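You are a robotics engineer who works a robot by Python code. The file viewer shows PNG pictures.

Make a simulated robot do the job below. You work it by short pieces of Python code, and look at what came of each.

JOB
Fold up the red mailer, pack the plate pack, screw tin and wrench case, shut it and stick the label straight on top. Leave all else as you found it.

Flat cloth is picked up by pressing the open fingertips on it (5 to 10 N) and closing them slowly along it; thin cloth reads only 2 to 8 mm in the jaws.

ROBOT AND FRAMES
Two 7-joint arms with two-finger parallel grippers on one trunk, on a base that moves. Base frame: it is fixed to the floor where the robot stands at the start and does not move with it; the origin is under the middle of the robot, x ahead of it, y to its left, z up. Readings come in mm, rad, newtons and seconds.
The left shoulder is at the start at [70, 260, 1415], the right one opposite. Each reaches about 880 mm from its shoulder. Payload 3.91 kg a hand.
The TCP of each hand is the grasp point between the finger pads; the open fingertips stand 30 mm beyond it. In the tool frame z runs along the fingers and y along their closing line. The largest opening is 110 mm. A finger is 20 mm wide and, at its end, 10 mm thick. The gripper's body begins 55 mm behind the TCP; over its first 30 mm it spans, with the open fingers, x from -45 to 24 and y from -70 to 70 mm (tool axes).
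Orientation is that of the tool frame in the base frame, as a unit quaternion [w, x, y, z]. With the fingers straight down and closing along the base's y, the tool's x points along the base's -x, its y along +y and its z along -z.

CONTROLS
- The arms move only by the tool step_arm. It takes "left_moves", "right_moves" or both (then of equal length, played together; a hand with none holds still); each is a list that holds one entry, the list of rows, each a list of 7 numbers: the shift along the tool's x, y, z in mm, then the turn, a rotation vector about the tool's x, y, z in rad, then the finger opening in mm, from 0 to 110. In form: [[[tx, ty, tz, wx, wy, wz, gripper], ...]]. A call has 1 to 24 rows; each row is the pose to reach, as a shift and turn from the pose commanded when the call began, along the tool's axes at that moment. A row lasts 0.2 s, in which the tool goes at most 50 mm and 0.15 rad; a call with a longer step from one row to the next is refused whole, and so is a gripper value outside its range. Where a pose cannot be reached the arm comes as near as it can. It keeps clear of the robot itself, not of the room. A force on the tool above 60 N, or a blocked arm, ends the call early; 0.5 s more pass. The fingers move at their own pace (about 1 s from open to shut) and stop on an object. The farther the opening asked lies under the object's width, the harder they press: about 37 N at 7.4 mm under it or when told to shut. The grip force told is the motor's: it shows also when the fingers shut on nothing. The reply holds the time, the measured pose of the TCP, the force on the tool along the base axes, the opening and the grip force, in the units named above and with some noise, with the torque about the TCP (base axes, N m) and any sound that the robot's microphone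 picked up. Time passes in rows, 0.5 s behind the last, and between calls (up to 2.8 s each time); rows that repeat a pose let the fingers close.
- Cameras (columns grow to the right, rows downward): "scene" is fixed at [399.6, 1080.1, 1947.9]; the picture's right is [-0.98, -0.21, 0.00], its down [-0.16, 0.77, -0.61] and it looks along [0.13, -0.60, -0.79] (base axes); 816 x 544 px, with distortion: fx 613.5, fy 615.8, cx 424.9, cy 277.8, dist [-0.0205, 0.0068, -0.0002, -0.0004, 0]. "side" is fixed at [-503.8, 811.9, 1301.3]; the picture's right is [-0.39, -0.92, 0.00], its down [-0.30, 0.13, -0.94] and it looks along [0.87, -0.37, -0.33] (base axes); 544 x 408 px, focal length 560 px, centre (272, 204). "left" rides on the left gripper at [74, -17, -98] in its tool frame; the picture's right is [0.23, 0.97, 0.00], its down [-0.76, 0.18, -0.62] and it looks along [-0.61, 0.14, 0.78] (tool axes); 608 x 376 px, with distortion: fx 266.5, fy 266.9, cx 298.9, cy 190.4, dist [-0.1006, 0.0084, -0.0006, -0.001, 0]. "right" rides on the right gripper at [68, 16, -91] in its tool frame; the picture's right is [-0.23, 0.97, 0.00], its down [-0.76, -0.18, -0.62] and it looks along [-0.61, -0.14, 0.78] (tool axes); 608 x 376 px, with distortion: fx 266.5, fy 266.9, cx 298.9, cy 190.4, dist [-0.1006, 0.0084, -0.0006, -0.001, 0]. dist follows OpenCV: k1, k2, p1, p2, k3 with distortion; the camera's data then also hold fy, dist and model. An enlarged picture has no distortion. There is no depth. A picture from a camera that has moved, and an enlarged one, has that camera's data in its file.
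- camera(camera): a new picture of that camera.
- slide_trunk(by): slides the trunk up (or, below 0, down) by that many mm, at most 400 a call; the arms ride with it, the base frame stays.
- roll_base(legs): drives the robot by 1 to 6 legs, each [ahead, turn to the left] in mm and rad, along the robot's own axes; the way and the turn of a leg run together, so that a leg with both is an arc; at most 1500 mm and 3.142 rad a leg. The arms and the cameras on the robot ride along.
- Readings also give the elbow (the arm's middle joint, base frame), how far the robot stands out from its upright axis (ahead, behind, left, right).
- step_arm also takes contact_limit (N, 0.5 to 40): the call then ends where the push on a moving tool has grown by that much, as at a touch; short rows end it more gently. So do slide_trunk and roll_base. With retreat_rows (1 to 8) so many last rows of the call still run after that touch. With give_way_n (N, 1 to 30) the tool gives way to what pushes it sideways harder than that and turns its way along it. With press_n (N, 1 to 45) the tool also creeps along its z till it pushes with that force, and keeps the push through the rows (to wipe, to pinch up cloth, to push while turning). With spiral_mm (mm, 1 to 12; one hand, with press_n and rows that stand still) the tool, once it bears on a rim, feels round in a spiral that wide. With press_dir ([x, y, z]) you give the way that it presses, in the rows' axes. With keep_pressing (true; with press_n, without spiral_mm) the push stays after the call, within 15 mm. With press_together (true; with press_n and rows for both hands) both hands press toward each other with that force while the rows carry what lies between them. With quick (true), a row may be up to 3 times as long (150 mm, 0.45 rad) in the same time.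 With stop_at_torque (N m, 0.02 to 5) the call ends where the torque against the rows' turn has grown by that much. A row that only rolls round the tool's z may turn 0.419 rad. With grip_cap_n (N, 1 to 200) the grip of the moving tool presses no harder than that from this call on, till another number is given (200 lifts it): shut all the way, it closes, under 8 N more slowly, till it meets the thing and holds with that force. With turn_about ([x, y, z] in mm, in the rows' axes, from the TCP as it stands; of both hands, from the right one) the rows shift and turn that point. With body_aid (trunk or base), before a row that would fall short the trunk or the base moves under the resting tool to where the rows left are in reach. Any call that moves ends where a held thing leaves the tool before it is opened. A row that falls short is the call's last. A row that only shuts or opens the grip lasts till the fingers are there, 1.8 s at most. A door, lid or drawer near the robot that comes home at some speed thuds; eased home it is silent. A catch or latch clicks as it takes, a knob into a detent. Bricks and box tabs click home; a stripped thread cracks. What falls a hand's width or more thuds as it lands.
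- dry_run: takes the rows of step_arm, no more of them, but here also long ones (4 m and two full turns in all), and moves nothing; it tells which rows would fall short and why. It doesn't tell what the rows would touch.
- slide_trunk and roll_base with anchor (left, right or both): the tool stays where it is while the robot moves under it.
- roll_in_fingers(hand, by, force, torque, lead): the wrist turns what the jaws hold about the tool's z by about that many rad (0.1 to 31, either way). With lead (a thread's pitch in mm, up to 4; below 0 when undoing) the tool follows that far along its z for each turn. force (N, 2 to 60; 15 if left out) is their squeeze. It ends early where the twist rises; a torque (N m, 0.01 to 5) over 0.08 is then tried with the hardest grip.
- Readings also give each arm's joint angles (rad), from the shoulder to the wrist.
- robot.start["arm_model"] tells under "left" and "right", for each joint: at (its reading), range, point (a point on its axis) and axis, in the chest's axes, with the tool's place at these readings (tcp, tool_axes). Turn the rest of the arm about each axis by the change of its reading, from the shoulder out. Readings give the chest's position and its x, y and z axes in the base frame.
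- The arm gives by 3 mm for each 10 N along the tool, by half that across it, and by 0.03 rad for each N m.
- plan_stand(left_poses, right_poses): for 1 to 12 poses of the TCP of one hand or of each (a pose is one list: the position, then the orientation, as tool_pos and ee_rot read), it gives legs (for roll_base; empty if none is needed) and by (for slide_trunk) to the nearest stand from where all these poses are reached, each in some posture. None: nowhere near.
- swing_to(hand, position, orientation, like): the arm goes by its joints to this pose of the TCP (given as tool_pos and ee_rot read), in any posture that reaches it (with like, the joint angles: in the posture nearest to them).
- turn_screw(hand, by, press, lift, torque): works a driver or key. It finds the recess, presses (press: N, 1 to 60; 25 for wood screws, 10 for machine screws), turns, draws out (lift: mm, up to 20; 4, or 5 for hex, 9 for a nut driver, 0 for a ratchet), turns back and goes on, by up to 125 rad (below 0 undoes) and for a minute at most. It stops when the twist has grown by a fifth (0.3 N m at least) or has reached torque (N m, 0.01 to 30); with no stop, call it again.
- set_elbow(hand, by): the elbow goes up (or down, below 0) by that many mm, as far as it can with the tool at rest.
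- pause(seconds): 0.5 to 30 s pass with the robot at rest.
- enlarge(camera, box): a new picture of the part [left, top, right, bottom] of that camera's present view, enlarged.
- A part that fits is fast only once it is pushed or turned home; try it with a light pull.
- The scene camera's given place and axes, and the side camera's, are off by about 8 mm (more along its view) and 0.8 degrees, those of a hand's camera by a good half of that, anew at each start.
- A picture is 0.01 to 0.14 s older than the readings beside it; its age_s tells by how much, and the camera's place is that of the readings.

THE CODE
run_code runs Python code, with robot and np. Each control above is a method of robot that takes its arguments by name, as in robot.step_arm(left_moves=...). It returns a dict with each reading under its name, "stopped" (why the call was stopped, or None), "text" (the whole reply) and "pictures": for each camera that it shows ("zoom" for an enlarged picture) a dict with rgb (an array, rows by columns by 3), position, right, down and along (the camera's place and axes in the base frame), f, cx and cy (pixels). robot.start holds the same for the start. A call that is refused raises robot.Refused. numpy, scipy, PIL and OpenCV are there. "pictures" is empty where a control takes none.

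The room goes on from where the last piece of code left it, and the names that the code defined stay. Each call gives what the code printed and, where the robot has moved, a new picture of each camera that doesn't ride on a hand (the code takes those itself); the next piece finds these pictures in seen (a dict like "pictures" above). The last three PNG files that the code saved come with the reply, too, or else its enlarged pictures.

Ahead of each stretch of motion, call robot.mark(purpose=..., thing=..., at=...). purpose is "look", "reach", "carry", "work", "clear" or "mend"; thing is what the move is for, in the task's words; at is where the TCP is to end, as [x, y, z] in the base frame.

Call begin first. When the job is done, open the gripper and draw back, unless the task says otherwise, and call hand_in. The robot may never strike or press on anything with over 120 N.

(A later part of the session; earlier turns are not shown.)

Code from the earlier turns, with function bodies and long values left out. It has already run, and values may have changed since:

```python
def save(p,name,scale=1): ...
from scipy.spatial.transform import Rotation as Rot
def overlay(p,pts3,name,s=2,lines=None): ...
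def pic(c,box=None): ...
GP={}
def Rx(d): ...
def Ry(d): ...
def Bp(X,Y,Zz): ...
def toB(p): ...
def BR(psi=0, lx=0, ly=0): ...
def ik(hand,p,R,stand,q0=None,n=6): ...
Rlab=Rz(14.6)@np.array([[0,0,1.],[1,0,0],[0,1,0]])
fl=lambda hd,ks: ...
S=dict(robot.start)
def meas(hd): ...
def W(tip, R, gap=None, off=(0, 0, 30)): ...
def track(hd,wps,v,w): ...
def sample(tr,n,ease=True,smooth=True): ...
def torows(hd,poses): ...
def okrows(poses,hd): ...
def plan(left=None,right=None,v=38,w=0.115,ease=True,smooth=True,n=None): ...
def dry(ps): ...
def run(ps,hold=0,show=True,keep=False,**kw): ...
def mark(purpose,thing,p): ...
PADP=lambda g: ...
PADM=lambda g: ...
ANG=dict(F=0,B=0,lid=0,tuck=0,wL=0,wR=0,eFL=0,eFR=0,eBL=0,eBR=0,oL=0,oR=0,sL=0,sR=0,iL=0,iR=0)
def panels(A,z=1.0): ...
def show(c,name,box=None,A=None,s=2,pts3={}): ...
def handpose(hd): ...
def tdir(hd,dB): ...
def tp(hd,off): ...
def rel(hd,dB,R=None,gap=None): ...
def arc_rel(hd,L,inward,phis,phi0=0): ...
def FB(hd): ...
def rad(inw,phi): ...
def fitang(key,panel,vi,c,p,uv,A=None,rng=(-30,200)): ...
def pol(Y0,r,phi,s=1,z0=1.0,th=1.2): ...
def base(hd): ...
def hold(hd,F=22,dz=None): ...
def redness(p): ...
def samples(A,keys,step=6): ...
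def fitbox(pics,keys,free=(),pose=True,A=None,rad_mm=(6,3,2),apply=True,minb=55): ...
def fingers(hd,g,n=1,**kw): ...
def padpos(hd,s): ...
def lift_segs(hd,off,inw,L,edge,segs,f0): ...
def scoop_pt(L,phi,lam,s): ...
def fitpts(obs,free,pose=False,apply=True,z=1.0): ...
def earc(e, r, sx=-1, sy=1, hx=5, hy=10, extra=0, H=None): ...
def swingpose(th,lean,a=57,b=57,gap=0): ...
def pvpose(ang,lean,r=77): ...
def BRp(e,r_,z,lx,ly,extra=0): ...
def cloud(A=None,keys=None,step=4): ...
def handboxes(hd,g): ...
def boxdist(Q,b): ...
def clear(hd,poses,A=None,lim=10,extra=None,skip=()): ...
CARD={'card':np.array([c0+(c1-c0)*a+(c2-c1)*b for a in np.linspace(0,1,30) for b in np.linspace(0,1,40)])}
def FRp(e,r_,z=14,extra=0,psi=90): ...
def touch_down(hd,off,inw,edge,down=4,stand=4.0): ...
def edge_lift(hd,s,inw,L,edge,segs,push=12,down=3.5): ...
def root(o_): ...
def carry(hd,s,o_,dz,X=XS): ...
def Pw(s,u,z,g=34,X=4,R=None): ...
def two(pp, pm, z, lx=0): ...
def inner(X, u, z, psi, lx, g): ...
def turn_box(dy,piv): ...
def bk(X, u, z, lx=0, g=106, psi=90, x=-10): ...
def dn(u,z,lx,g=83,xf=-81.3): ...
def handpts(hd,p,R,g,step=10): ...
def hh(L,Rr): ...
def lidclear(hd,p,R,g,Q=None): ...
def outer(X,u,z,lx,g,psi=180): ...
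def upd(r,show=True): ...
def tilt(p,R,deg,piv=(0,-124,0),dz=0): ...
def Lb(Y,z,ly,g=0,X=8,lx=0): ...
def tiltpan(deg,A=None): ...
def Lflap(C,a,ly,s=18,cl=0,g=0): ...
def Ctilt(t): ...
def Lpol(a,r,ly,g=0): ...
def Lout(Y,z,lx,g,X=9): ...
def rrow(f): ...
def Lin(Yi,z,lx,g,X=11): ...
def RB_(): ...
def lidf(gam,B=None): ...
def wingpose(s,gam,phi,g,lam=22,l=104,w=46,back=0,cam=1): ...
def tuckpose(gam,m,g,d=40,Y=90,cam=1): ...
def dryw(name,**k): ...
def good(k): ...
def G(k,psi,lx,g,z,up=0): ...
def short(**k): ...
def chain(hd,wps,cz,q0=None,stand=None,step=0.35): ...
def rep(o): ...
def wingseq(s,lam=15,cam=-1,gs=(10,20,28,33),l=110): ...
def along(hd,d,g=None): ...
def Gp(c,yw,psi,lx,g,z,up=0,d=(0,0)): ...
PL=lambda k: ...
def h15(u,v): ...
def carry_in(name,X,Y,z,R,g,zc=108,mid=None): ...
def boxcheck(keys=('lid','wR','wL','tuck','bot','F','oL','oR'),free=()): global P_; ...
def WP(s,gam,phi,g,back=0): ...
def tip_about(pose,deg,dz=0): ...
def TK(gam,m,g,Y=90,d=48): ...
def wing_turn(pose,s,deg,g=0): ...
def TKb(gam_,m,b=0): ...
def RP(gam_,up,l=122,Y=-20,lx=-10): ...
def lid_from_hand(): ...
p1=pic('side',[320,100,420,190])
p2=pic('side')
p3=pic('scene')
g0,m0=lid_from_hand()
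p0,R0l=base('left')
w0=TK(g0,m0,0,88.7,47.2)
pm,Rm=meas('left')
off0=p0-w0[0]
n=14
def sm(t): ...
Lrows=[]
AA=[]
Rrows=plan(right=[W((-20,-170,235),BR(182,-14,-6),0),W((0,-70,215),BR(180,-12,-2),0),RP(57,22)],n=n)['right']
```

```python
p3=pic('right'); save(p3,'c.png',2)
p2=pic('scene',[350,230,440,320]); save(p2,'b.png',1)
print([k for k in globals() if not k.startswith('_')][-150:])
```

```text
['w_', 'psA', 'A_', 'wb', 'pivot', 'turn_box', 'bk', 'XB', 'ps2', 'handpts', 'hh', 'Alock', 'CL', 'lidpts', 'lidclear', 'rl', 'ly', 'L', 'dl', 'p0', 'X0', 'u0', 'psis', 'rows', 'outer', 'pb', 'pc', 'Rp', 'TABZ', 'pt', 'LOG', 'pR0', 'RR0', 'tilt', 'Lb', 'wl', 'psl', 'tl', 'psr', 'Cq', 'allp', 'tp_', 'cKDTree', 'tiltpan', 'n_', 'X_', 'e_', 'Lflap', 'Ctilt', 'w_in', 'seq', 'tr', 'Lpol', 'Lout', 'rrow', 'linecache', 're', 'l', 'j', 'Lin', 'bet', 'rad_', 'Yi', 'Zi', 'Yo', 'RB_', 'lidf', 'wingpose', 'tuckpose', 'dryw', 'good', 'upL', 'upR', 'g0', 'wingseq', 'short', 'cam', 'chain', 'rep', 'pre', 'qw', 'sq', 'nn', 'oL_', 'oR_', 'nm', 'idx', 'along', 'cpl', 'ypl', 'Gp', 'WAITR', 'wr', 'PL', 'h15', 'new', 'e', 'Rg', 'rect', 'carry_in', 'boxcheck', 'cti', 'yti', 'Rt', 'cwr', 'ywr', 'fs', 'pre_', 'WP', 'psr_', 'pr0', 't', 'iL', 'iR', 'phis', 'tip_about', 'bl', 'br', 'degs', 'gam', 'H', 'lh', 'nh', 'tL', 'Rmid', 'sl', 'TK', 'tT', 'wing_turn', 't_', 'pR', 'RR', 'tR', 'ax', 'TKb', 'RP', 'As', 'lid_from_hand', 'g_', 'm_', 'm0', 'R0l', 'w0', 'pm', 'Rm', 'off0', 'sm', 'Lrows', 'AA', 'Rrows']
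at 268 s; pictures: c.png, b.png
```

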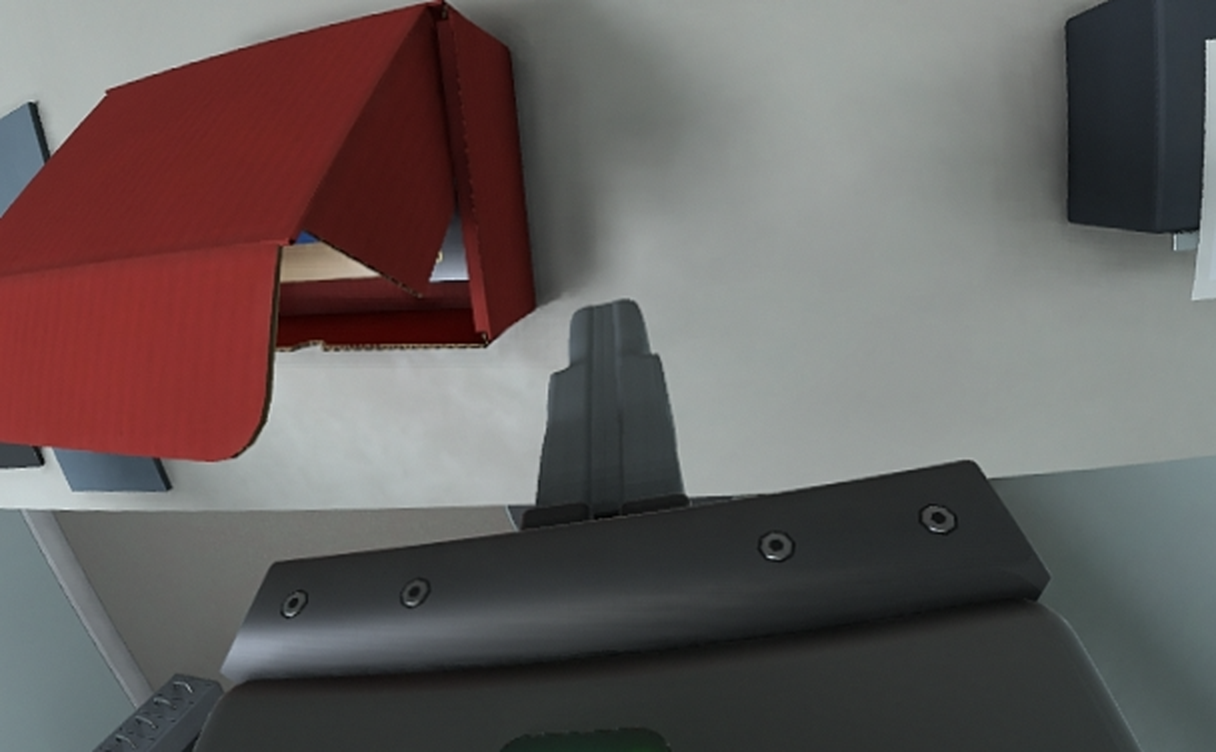

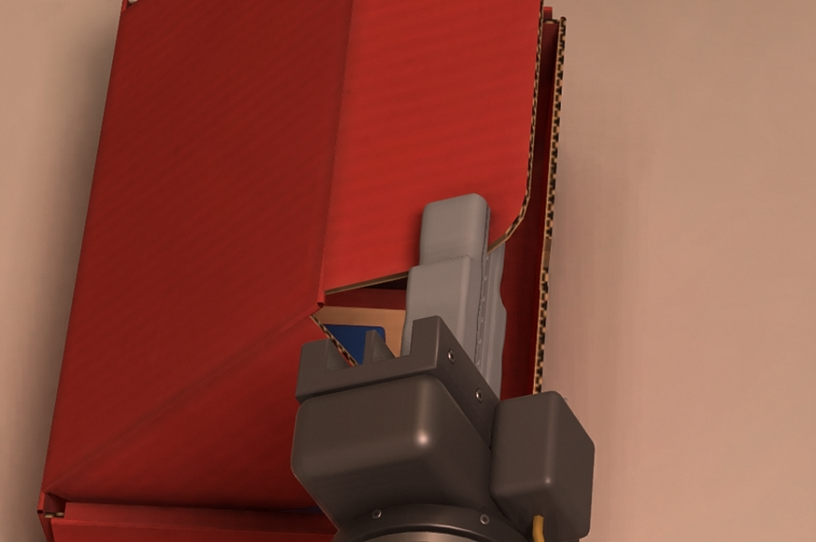

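```python
n=16
Lrows=[];AA=[]
for i in range(1,n+1):
    f=sm(i/n)*0.6+0.4*i/n
    g_=g0+(57-g0)*f**1.5; m_=m0+(99-m0)*f
    w_=TK(g_,m_,0,88.7,47.2)
    Lrows.append((w_[0]+off0*(1-f)+RB_()@np.array([0.5*f,0,0]),w_[1],0))
    A=dict(ANG); A['lid']=g_+90-A['B']; A['tuck']=m_; AA.append(A)
Rrows=plan(right=[W((-20,-170,235),BR(182,-14,-6),0),W((0,-70,215),BR(180,-12,-2),0),RP(57,20)],n=n)['right']
print(len(Rrows),okrows(Lrows,'left'))
assert len(Rrows)==n and okrows(Lrows,'left')
mark('work','red mailer tuck flap',Lrows[-1][0])
r=run({'left':Lrows,'right':Rrows},keep=True)
g1,m1=lid_from_hand()
p1=pic('side',[205,95,385,265]); save(p1,'a.png',2)
p2=pic('scene',[290,150,485,420]); save(p2,'b.png',1)
p3=pic('left'); save(p3,'c.png',2)
```

```text
16 True
t 272.3 stopped: None
  left B tcp [-63.3 117.6 119.2] tip [-63.2  87.6 119.1] F [-0.1 -0.9  0.7] gap 1.6 36.8 q [0.92, 0.66, -1.94, 1.17, 0.56, 1.02, -1.53]
  right B tcp [-10.8 -16.6 193.9] tip [ -5.6 -16.5 164.4] F [ 0.3  0.2 -0.2] gap 0.1 28.8 q [1.69, -0.16, -2.08, 1.35, -1.07, 0.05, -0.03]
  >> left joints allow a turn about the tool's z of: [2.094, -5.934] | right joints allow a turn about the tool's z of: [3.142, -3.142] | stops so far: 2, the hardest at 85 N
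by hand: gam 57.5 m 98.1 lid length 153.3 tipY 87.6 axis [ 0. -1. -0.]
at 272 s; pictures: scene, side, a.png, b.png, c.png
```

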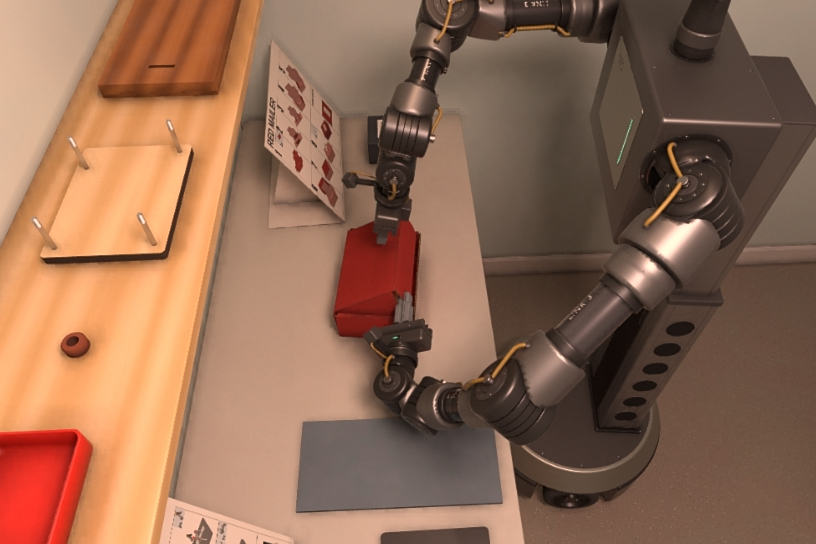

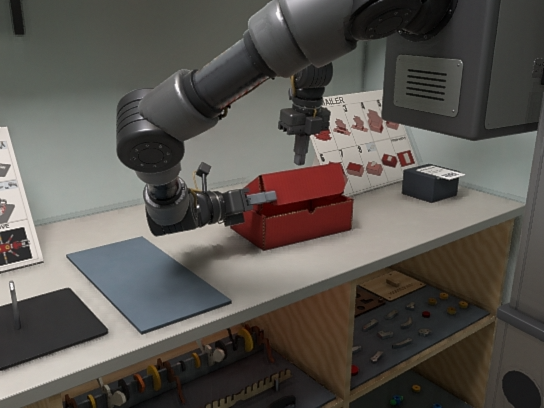

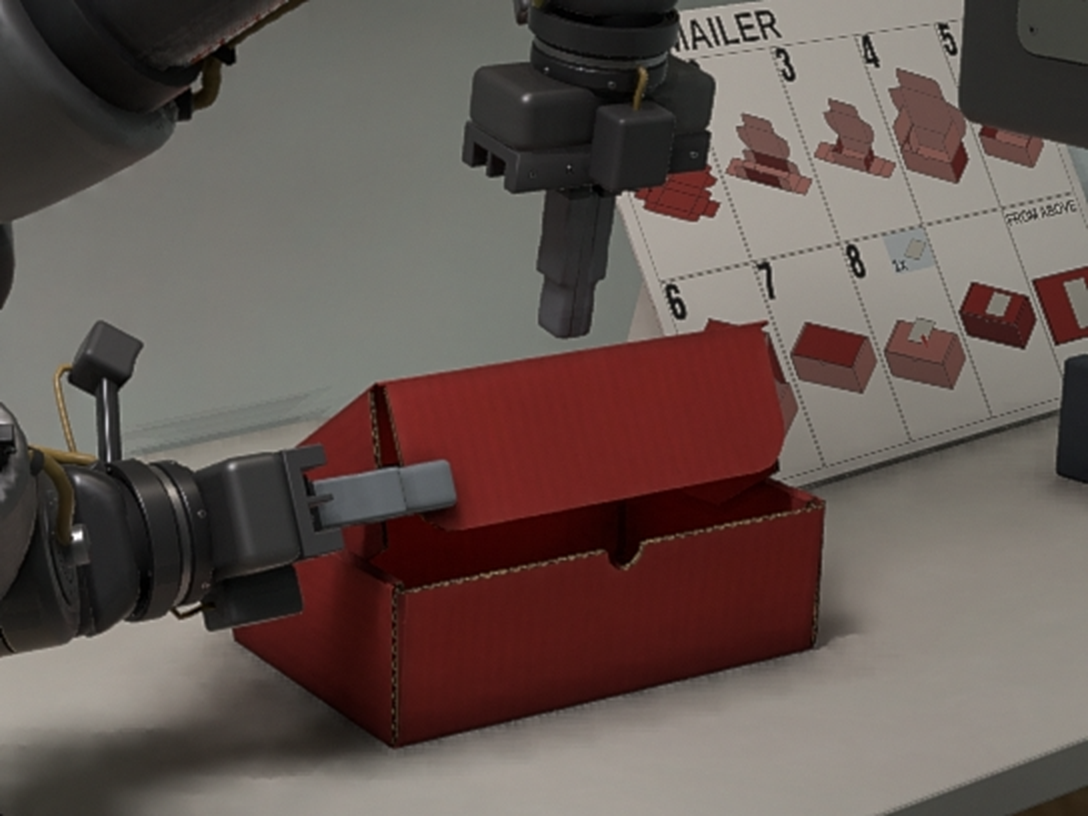

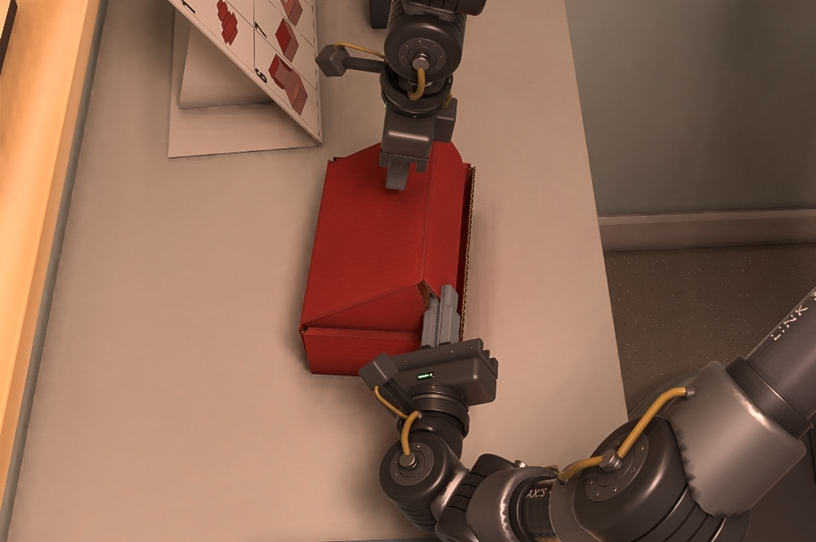

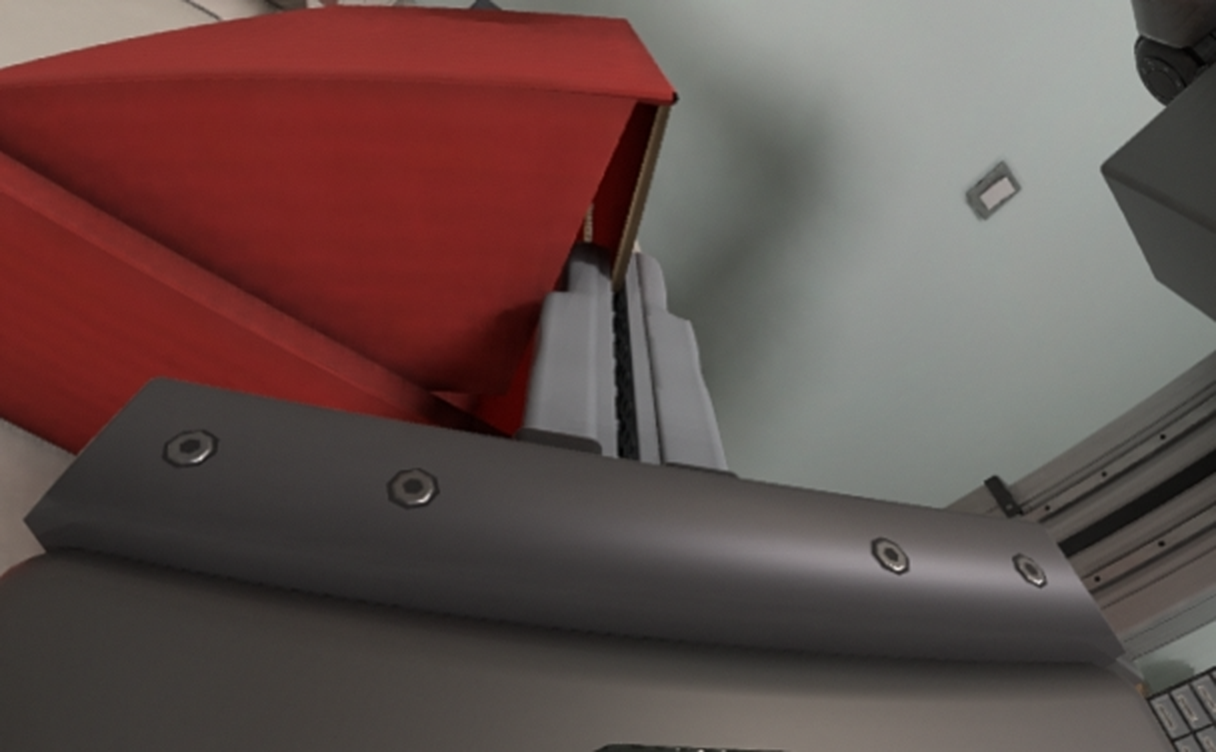

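```python
ANG['lid']=g1+90-ANG['B']; ANG['tuck']=m1
p1=pic('side',[225,150,365,255]); p2=pic('scene',[310,205,460,345]); p4=pic('right')
Pn=panels(ANG)
ls=[Pn[k] for k in('F','lid','tuck','oL','oR','B')]
```

```text
at 272 s; pictures: 598_zoom.png, 599_zoom.png
```

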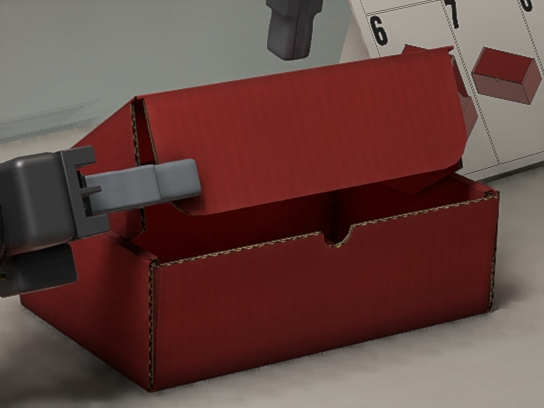

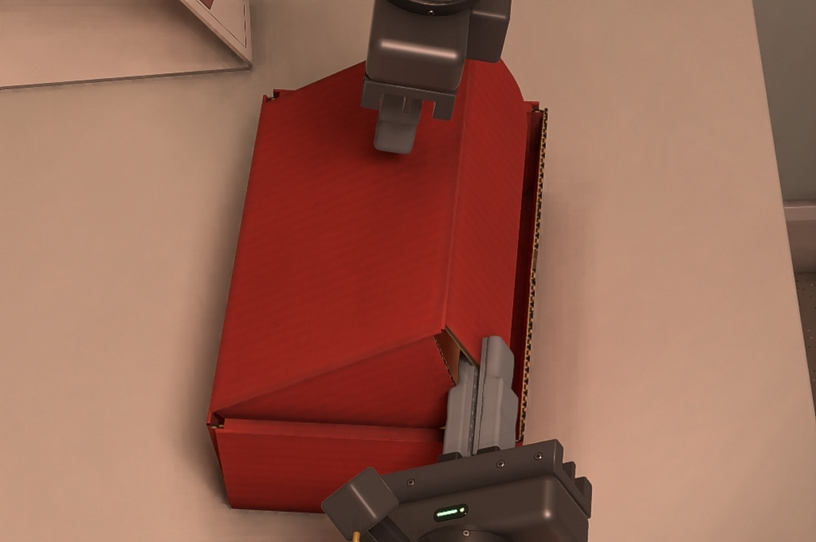

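```python
x=fitbox([p1,p2],['lid','tuck','bot','F','oL','oR','B'],free=('lid','B','F'),rad_mm=(5,3,2),apply=False)
overlay(p1,{},'a.png',2,lines=ls); overlay(p2,{},'b.png',2,lines=ls)
for gg in (63,65,67,69,70):
    A=dict(ANG); A['lid']=gg+90-A['B']; A['tuck']=99
    w_=TK(gg,99,0,88.7,47.2); print(gg,np.round(toB(panels(A)['tuck'][3]),1),end=' '); clear('left',[w_],A=A,lim=14)
```

```text
fit dX 0.5 dY -0.7 dyaw 0.38 {'lid': np.float64(62.0), 'B': np.float64(85.0), 'F': np.float64(87.7)} n [159, 140] mad 0.46
63 [-73.9 -87.   81.2] left near: fing-tuck -0@0, fing-wL 4@0, fing-iL 11@0, fing-oL 11@0
65 [-73.8 -87.   75.6] left near: fing-tuck -0@0, fing-wL 4@0, fing-oL 6@0, fing-iL 6@0, fing-eFL 10@0
67 [-73.6 -87.   70. ] left near: fing-tuck -0@0, fing-oL 1@0, fing-iL 2@0, fing-wL 4@0, fing-eFL 5@0, fing-F 9@0
69 [-73.1 -87.   64.5] left near: fing-oL -3@0, fing-iL -2@0, fing-tuck -0@0, fing-eFL 0@0, fing-F 3@0, fing-wL 4@0
70 [-72.8 -87.   61.7] left near: fing-oL -4@0, fing-iL -2@0, fing-eFL -1@0, fing-tuck -0@0, fing-F 0@0, fing-wL 4@0
at 272 s; pictures: a.png, b.png
```

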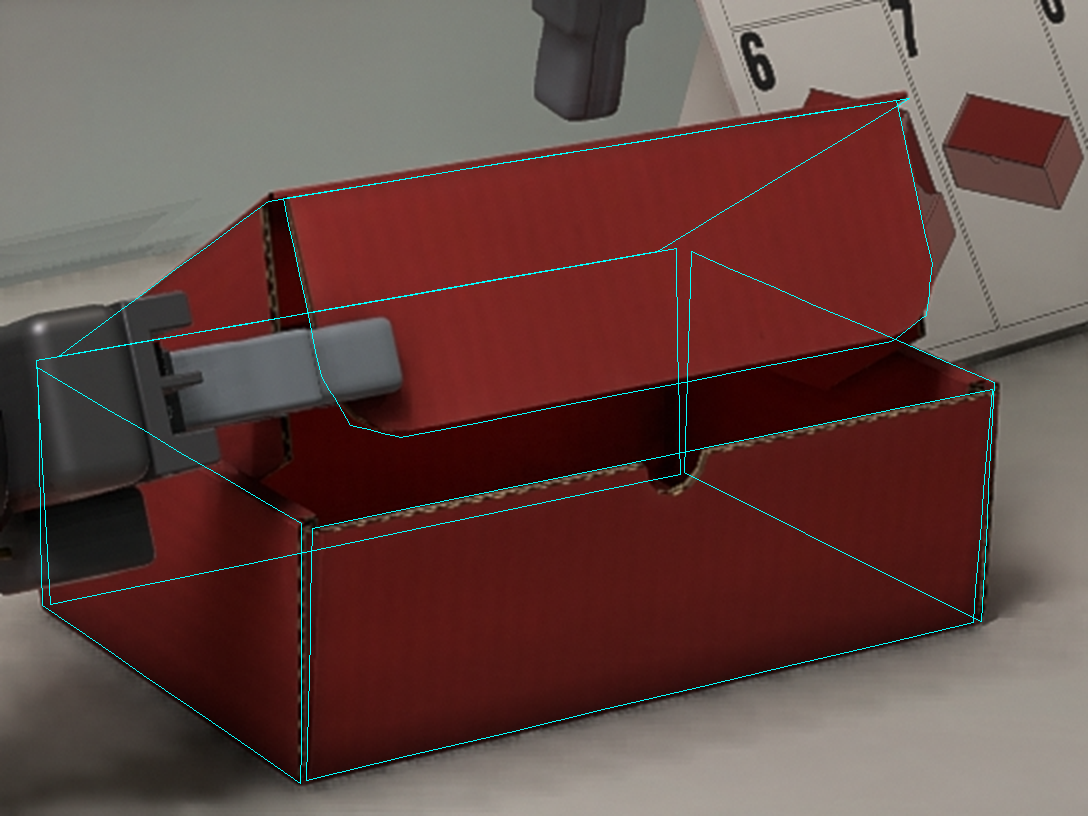

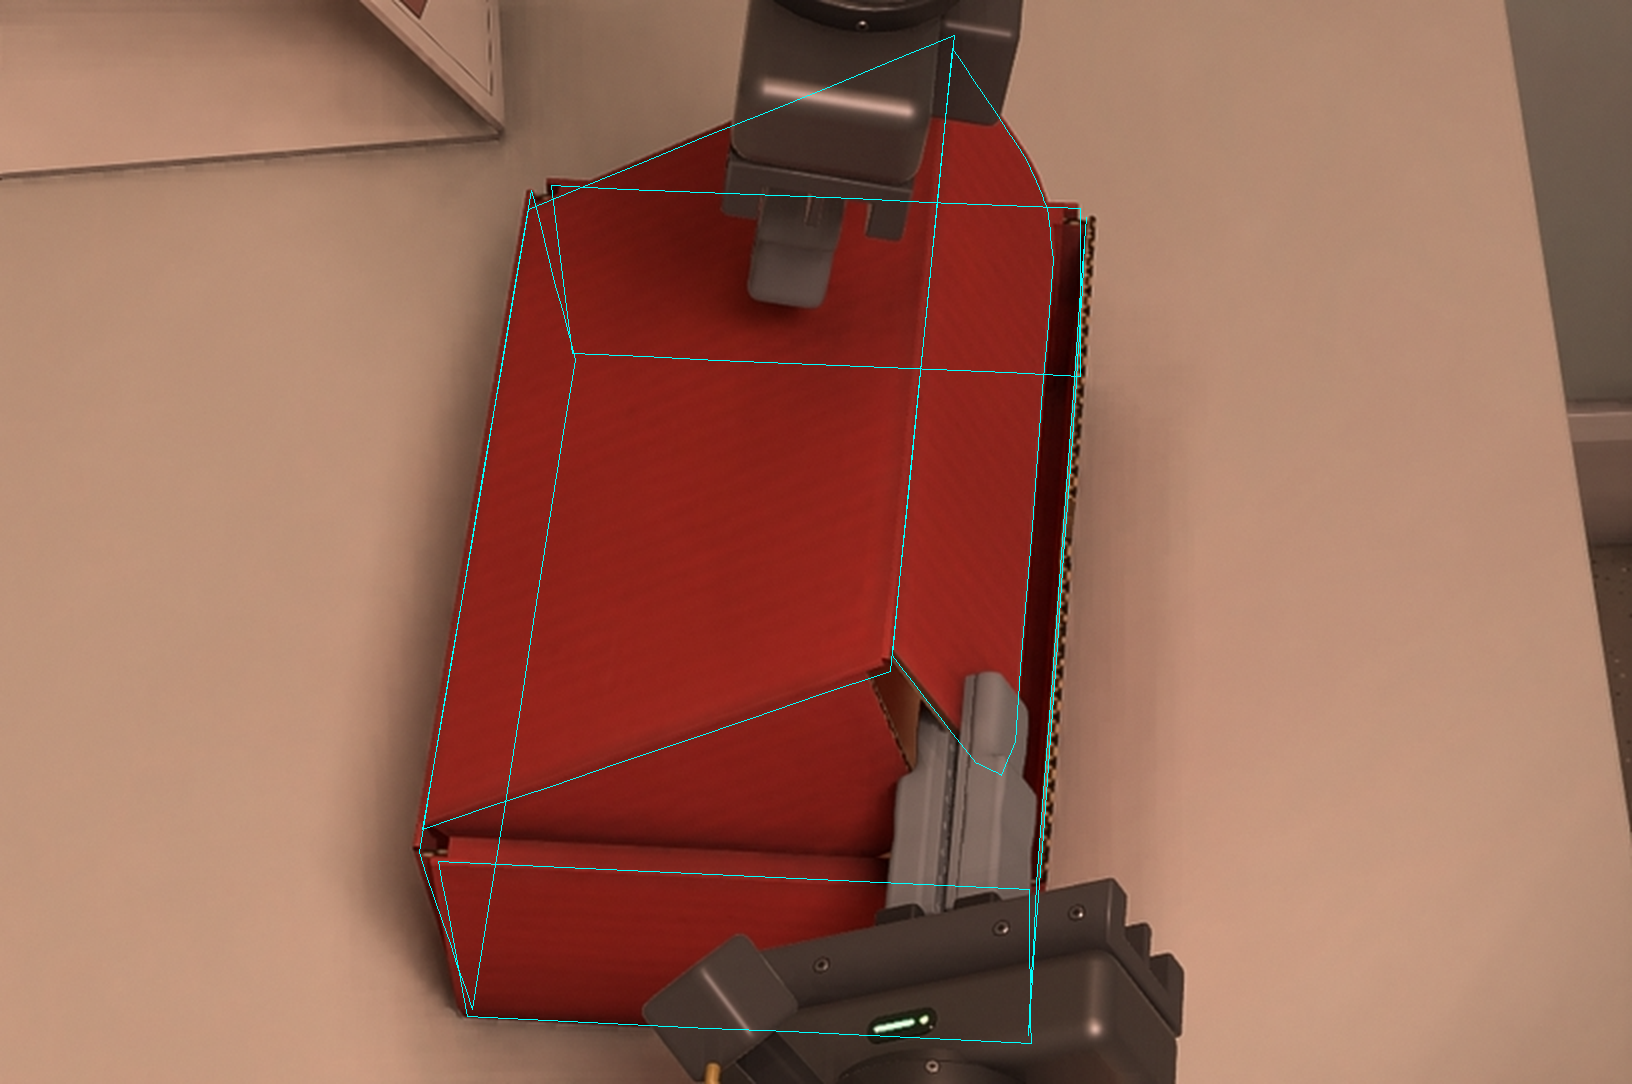

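```python
n=7; Lrows=[]
for i in range(1,n+1):
    f=sm(i/n); w_=TK(57+(66.2-57)*f,99,0,88.7,47.2); Lrows.append((w_[0]+RB_()@np.array([0.5,0,0.6*f]),w_[1],0))
Rrows=plan(right=[RP(62,12,lx=-4),RP(66.2,5.0,lx=0)],n=n)['right']
print(len(Rrows)); assert len(Rrows)==n
mark('work','red mailer lid',Lrows[-1][0])
r=run({'left':Lrows,'right':Rrows},keep=True)
g1,m1=lid_from_hand()
ANG['lid']=g1+90-ANG['B']; ANG['tuck']=m1
p1=pic('side',[225,150,365,255]); save(p1,'a.png',2)
p2=pic('scene',[310,205,460,345]); save(p2,'b.png',1.5)
p3=pic('left'); save(p3,'c.png',2)
```

```text
7
t 274.9 stopped: None
  left B tcp [-67.3 117.7  96.5] tip [-67.1  87.7  96.4] F [-0.1  2.2  0.1] gap 1.6 37.1 q [0.86, 0.62, -1.93, 1.07, 0.63, 1.06, -1.66]
  right B tcp [-21.1 -19.3 165.1] tip [-21.1 -19.5 135.1] F [ 1.4 -1.1  3.7] gap 0.1 28.7 q [1.62, -0.18, -2.11, 1.19, -1.08, 0.24, -0.15]
  >> left joints allow a turn about the tool's z of: [1.92, -6.109] | right joints allow a turn about the tool's z of: [3.316, -3.142] | stops so far: 2, the hardest at 85 N
by hand: gam 66.1 m 98.6 lid length 153.4 tipY 87.7 axis [ 0. -1. -0.]
at 275 s; pictures: scene, side, a.png, b.png, c.png
```

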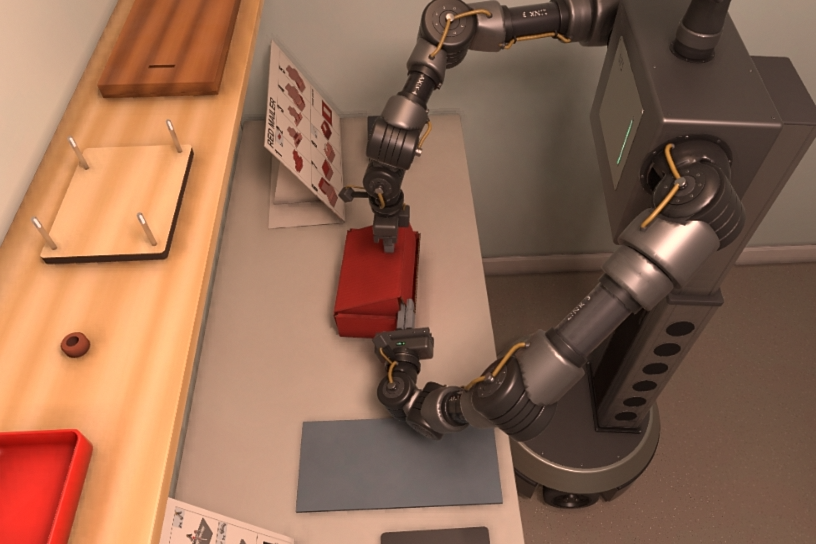

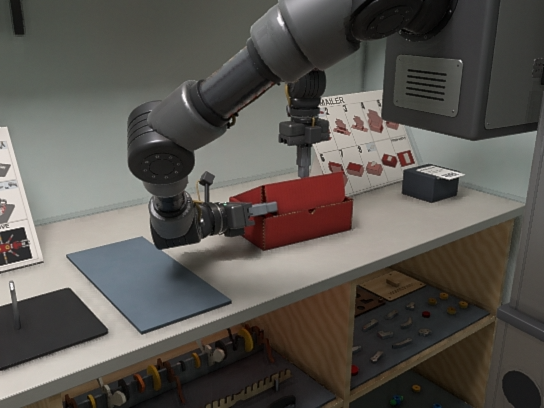

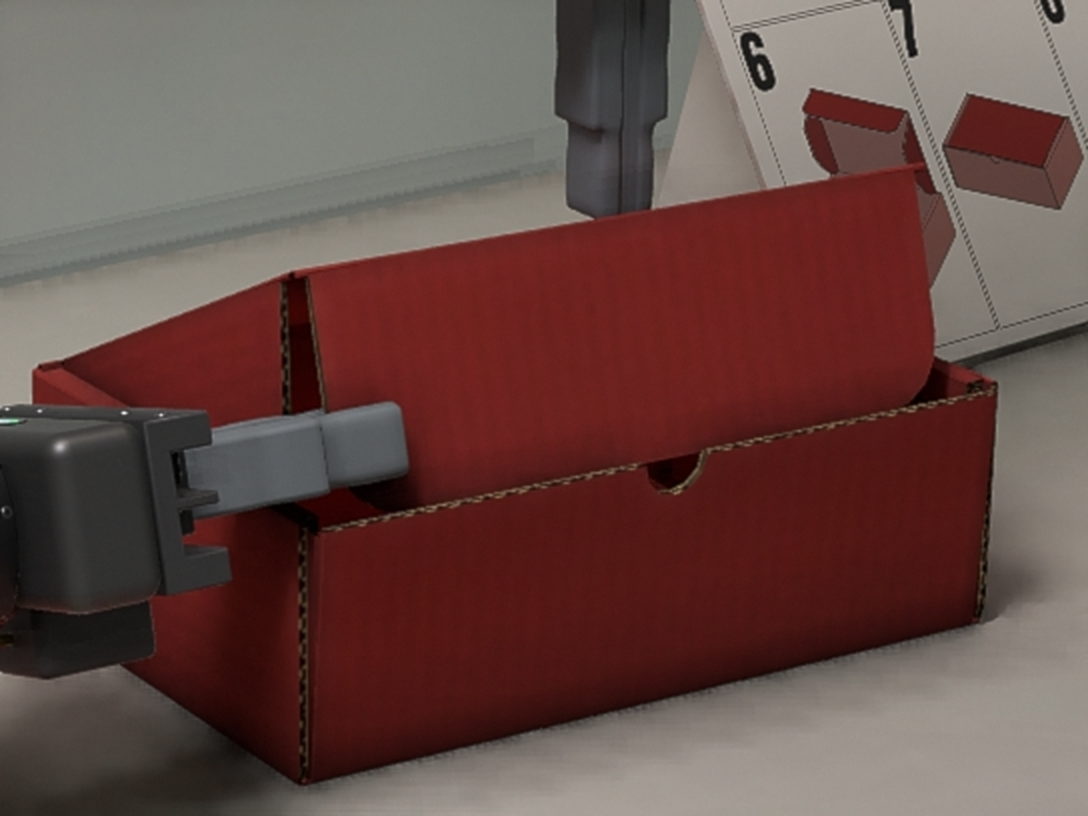

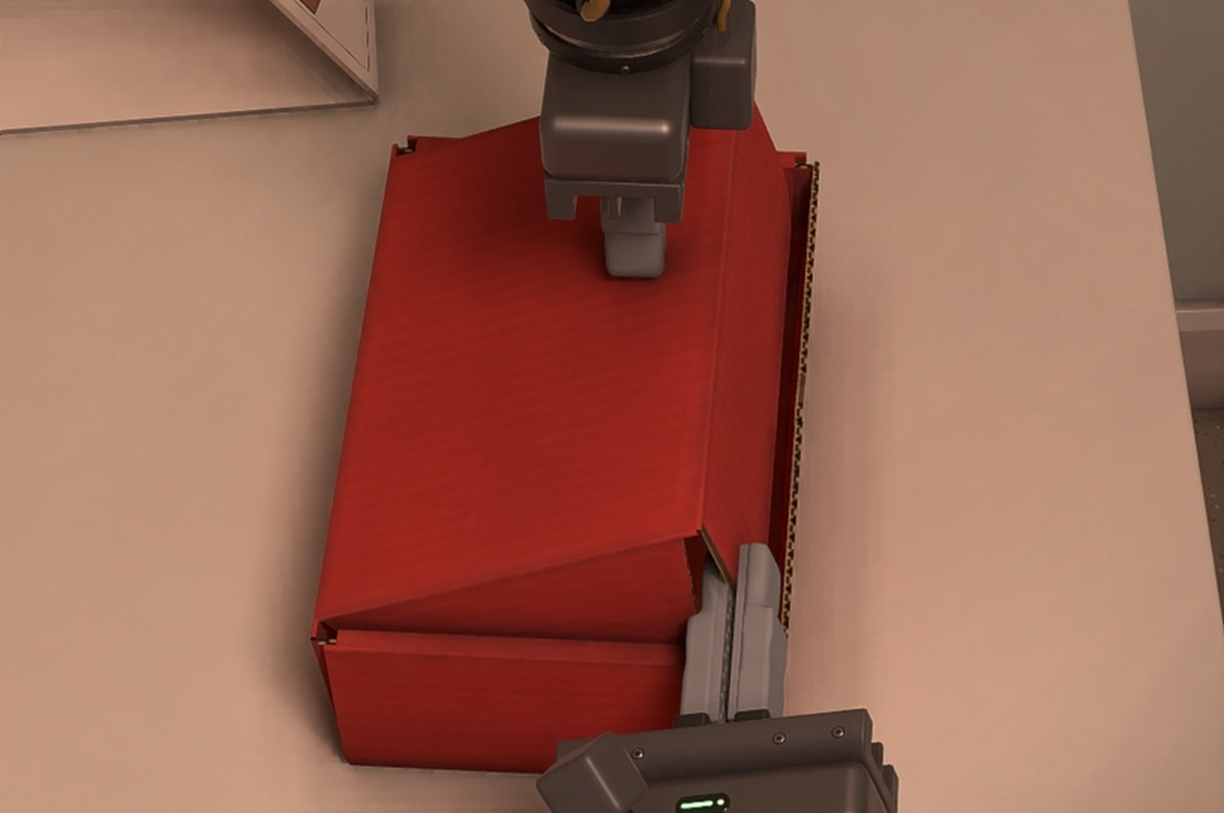

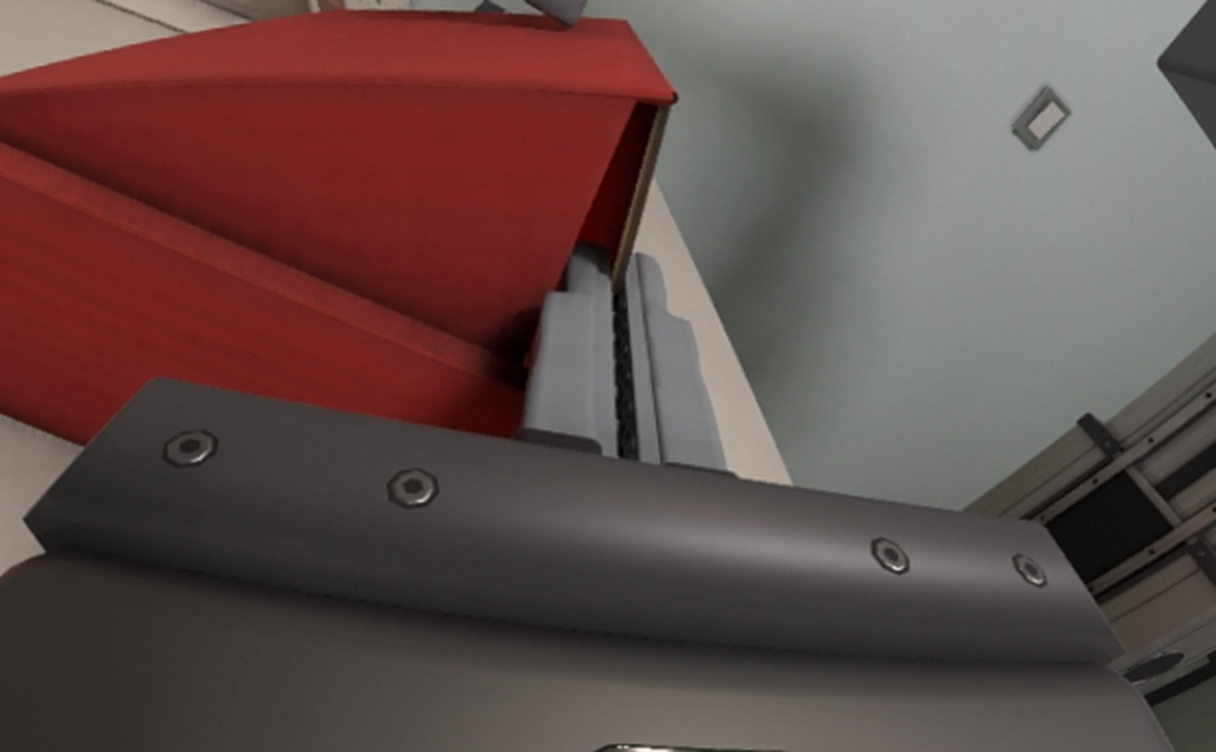

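```python
print({k:v for k,v in S.items() if k not in('text','pictures')})
print(Rlab, {k:v for k,v in GP.items() if 'lab' in k or 'disp' in k})
pa=pic('side',[390,145,480,212]); save(pa,'a.png',2)
pb=pic('scene',[350,95,450,175]); save(pb,'b.png',1.5)
pr_=pic('right'); save(pr_,'c.png',2)
```

```text
{'stopped': None, 't': 274.9, 'left_tool_pos': [563.5, 376.6, 896.9], 'left_ee_rot': [0.528, 0.593, -0.386, 0.469], 'left_force': [-0.4, 2.2, 0.1], 'left_ft_torque': [0.15, 0.25, 0.06], 'left_finger_gap': 1.6, 'left_grasp_force': 37.1, 'left_joint angles': [0.864, 0.616, -1.934, 1.073, 0.632, 1.056, -1.658], 'left_elbow': [336.9, 638.2, 1112.9], 'right_tool_pos': [628.7, 247.5, 965.5], 'right_ee_rot': [0.002, 0.997, 0.074, 0.0], 'right_force': [1.5, -0.9, 3.7], 'right_ft_torque': [-0.02, -0.03, -0.01], 'right_finger_gap': 0.1, 'right_grasp_force': 28.7, 'right_joint angles': [1.616, -0.183, -2.107, 1.192, -1.077, 0.236, -0.147], 'right_elbow': [554.2, 46.1, 1332.4], 'trunk travel left (down, up)': [-842.0, 98.0], 'robot x, y, heading': [98.1, 145.0, 0.153], 'stands out': [641.0, 284.0, 532.0, 326.0], 'chest position': [98.7, 143.7, 1331.2], 'chest axes': [[0.989, 0.1482, -0.0004], [-0.1482, 0.989, -0.0003], [0.0003, 0.0004, 1.0]], 'arm_model': {'left': {'at': [1.06605, 1.24826, -1.25315, 1.87675, -1.45997, -0.19565, 2.16368], 'range': [[-1.15192, 2.96706], [-0.40143, 2.56563], [-2.56563, 2.56563], [0.03491, 2.51327], [-1.46608, 1.46608], [-2.00713, 2.00713], [-3.00197, 3.00197]], 'point': [[69.8, 187.4, 0.1], [69.8, 259.8, 0.1], [101.3, 367.5, -17.2], [203.9, 609.4, -62.8], [409.5, 501.7, -94.0], [401.0, 489.1, -170.1], [401.0, 489.1, -225.1]], 'axis': [[0.0, -1.0, -0.0003], [0.4835, -0.0002, 0.8754], [-0.2774, -0.9485, 0.153], [-0.1999, -0.0988, -0.9748], [-0.5476, -0.8137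, 0.1947], [-0.8296, 0.5583, 0.0001], [0.0002, 0.0002, 1.0]], 'slides': [False, False, False, False, False, False, False], 'tcp': [401.0, 489.1, -360.1], 'tool_axes': [[-1.0, -0.0004, 0.0002], [-0.0004, 1.0, -0.0002], [-0.0002, -0.0002, -1.0]]}, 'right': {'at': [0.18675, -0.13038, -0.71087, 1.75161, 0.06144, -1.97833, 0.66392], 'range': [[-1.15192, 2.96706], [-0.40143, 2.56563], [-2.56563, 2.56563], [0.03491, 2.51327], [-1.46608, 1.46608], [-2.00713, 2.00713], [-3.00197, 3.00197]], 'point': [[69.8, -188.2, 0.0], [69.8, -260.5, 0.0], [90.7, -245.7, -110.6], [162.2, -191.2, -361.7], [330.5, -41.3, -298.3], [386.6, 2.5, -267.5], [386.6, 2.5, -322.5]], 'axis': [[0.0, -1.0, -0.0003], [-0.9826, 0.0, -0.1858], [0.1843, 0.1303, -0.9742], [0.6595, -0.7513, 0.0243], [0.3123, 0.2445, -0.918], [0.6162, -0.7876, -0.0001], [0.0002, 0.0003, -1.0]], 'slides': [False, False, False, False, False, False, False], 'tcp': [386.6, 2.6, -457.5], 'tool_axes': [[-1.0, 0.0, -0.0002], [0.0, 1.0, 0.0003], [0.0002, 0.0003, -1.0]]}}, "left joints allow a turn about the tool's z of": [1.92, -6.109], "right joints allow a turn about the tool's z of": [3.316, -3.142], 'left_mean force': [-2.73, -1.0, 3.97], 'right_mean force': [-0.23, 0.2, 0.16], 'right_still pressing with': 6, 'stopped in row 8 (left hand)': "the force on the tool changed by as much as was asked; the commanded pose now lies on the row's line, as far along as the tool got", 'left_still pressing with': 36, 'stops so far': '2, the hardest at 85 N', 'stopped in row 4 (right hand)': 'the force on the tool passed its limit at 85 N (the readings are from after the stop); the commanded pose is now the measured one', 'stopped in row 5 (right hand)': "the force on the tool changed by as much as was asked; the commanded pose now lies on the row's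 line, as far along as the tool got", 'stopped in row 6 (right hand)': 'the force on the tool passed its limit at 62 N (the readings are from after the stop); the commanded pose is now the measured one', 'heard': 'click, click', 'stopped in row 5 (left hand)': "the force on the tool changed by as much as was asked; the commanded pose now lies on the row's line, as far along as the tool got", 'stopped in row 3 (left hand)': "the force on the tool changed by as much as was asked; the commanded pose now lies on the row's line, as far along as the tool got", 'stopped in row 4 (left hand)': "the force on the tool changed by as much as was asked; the commanded pose now lies on the row's line, as far along as the tool got"}
[[-0.3  0.   1. ]
 [ 1.   0.   0.3]
 [ 0.   1.   0. ]] {'lab_fL': array([ 650.4, -204.8,  873.7]), 'lab_fR': array([ 669.4, -277.3,  874.5]), 'lab_bL': array([ 760.7, -176. ,  874.8])}
at 275 s; pictures: a.png, b.png, c.png
```

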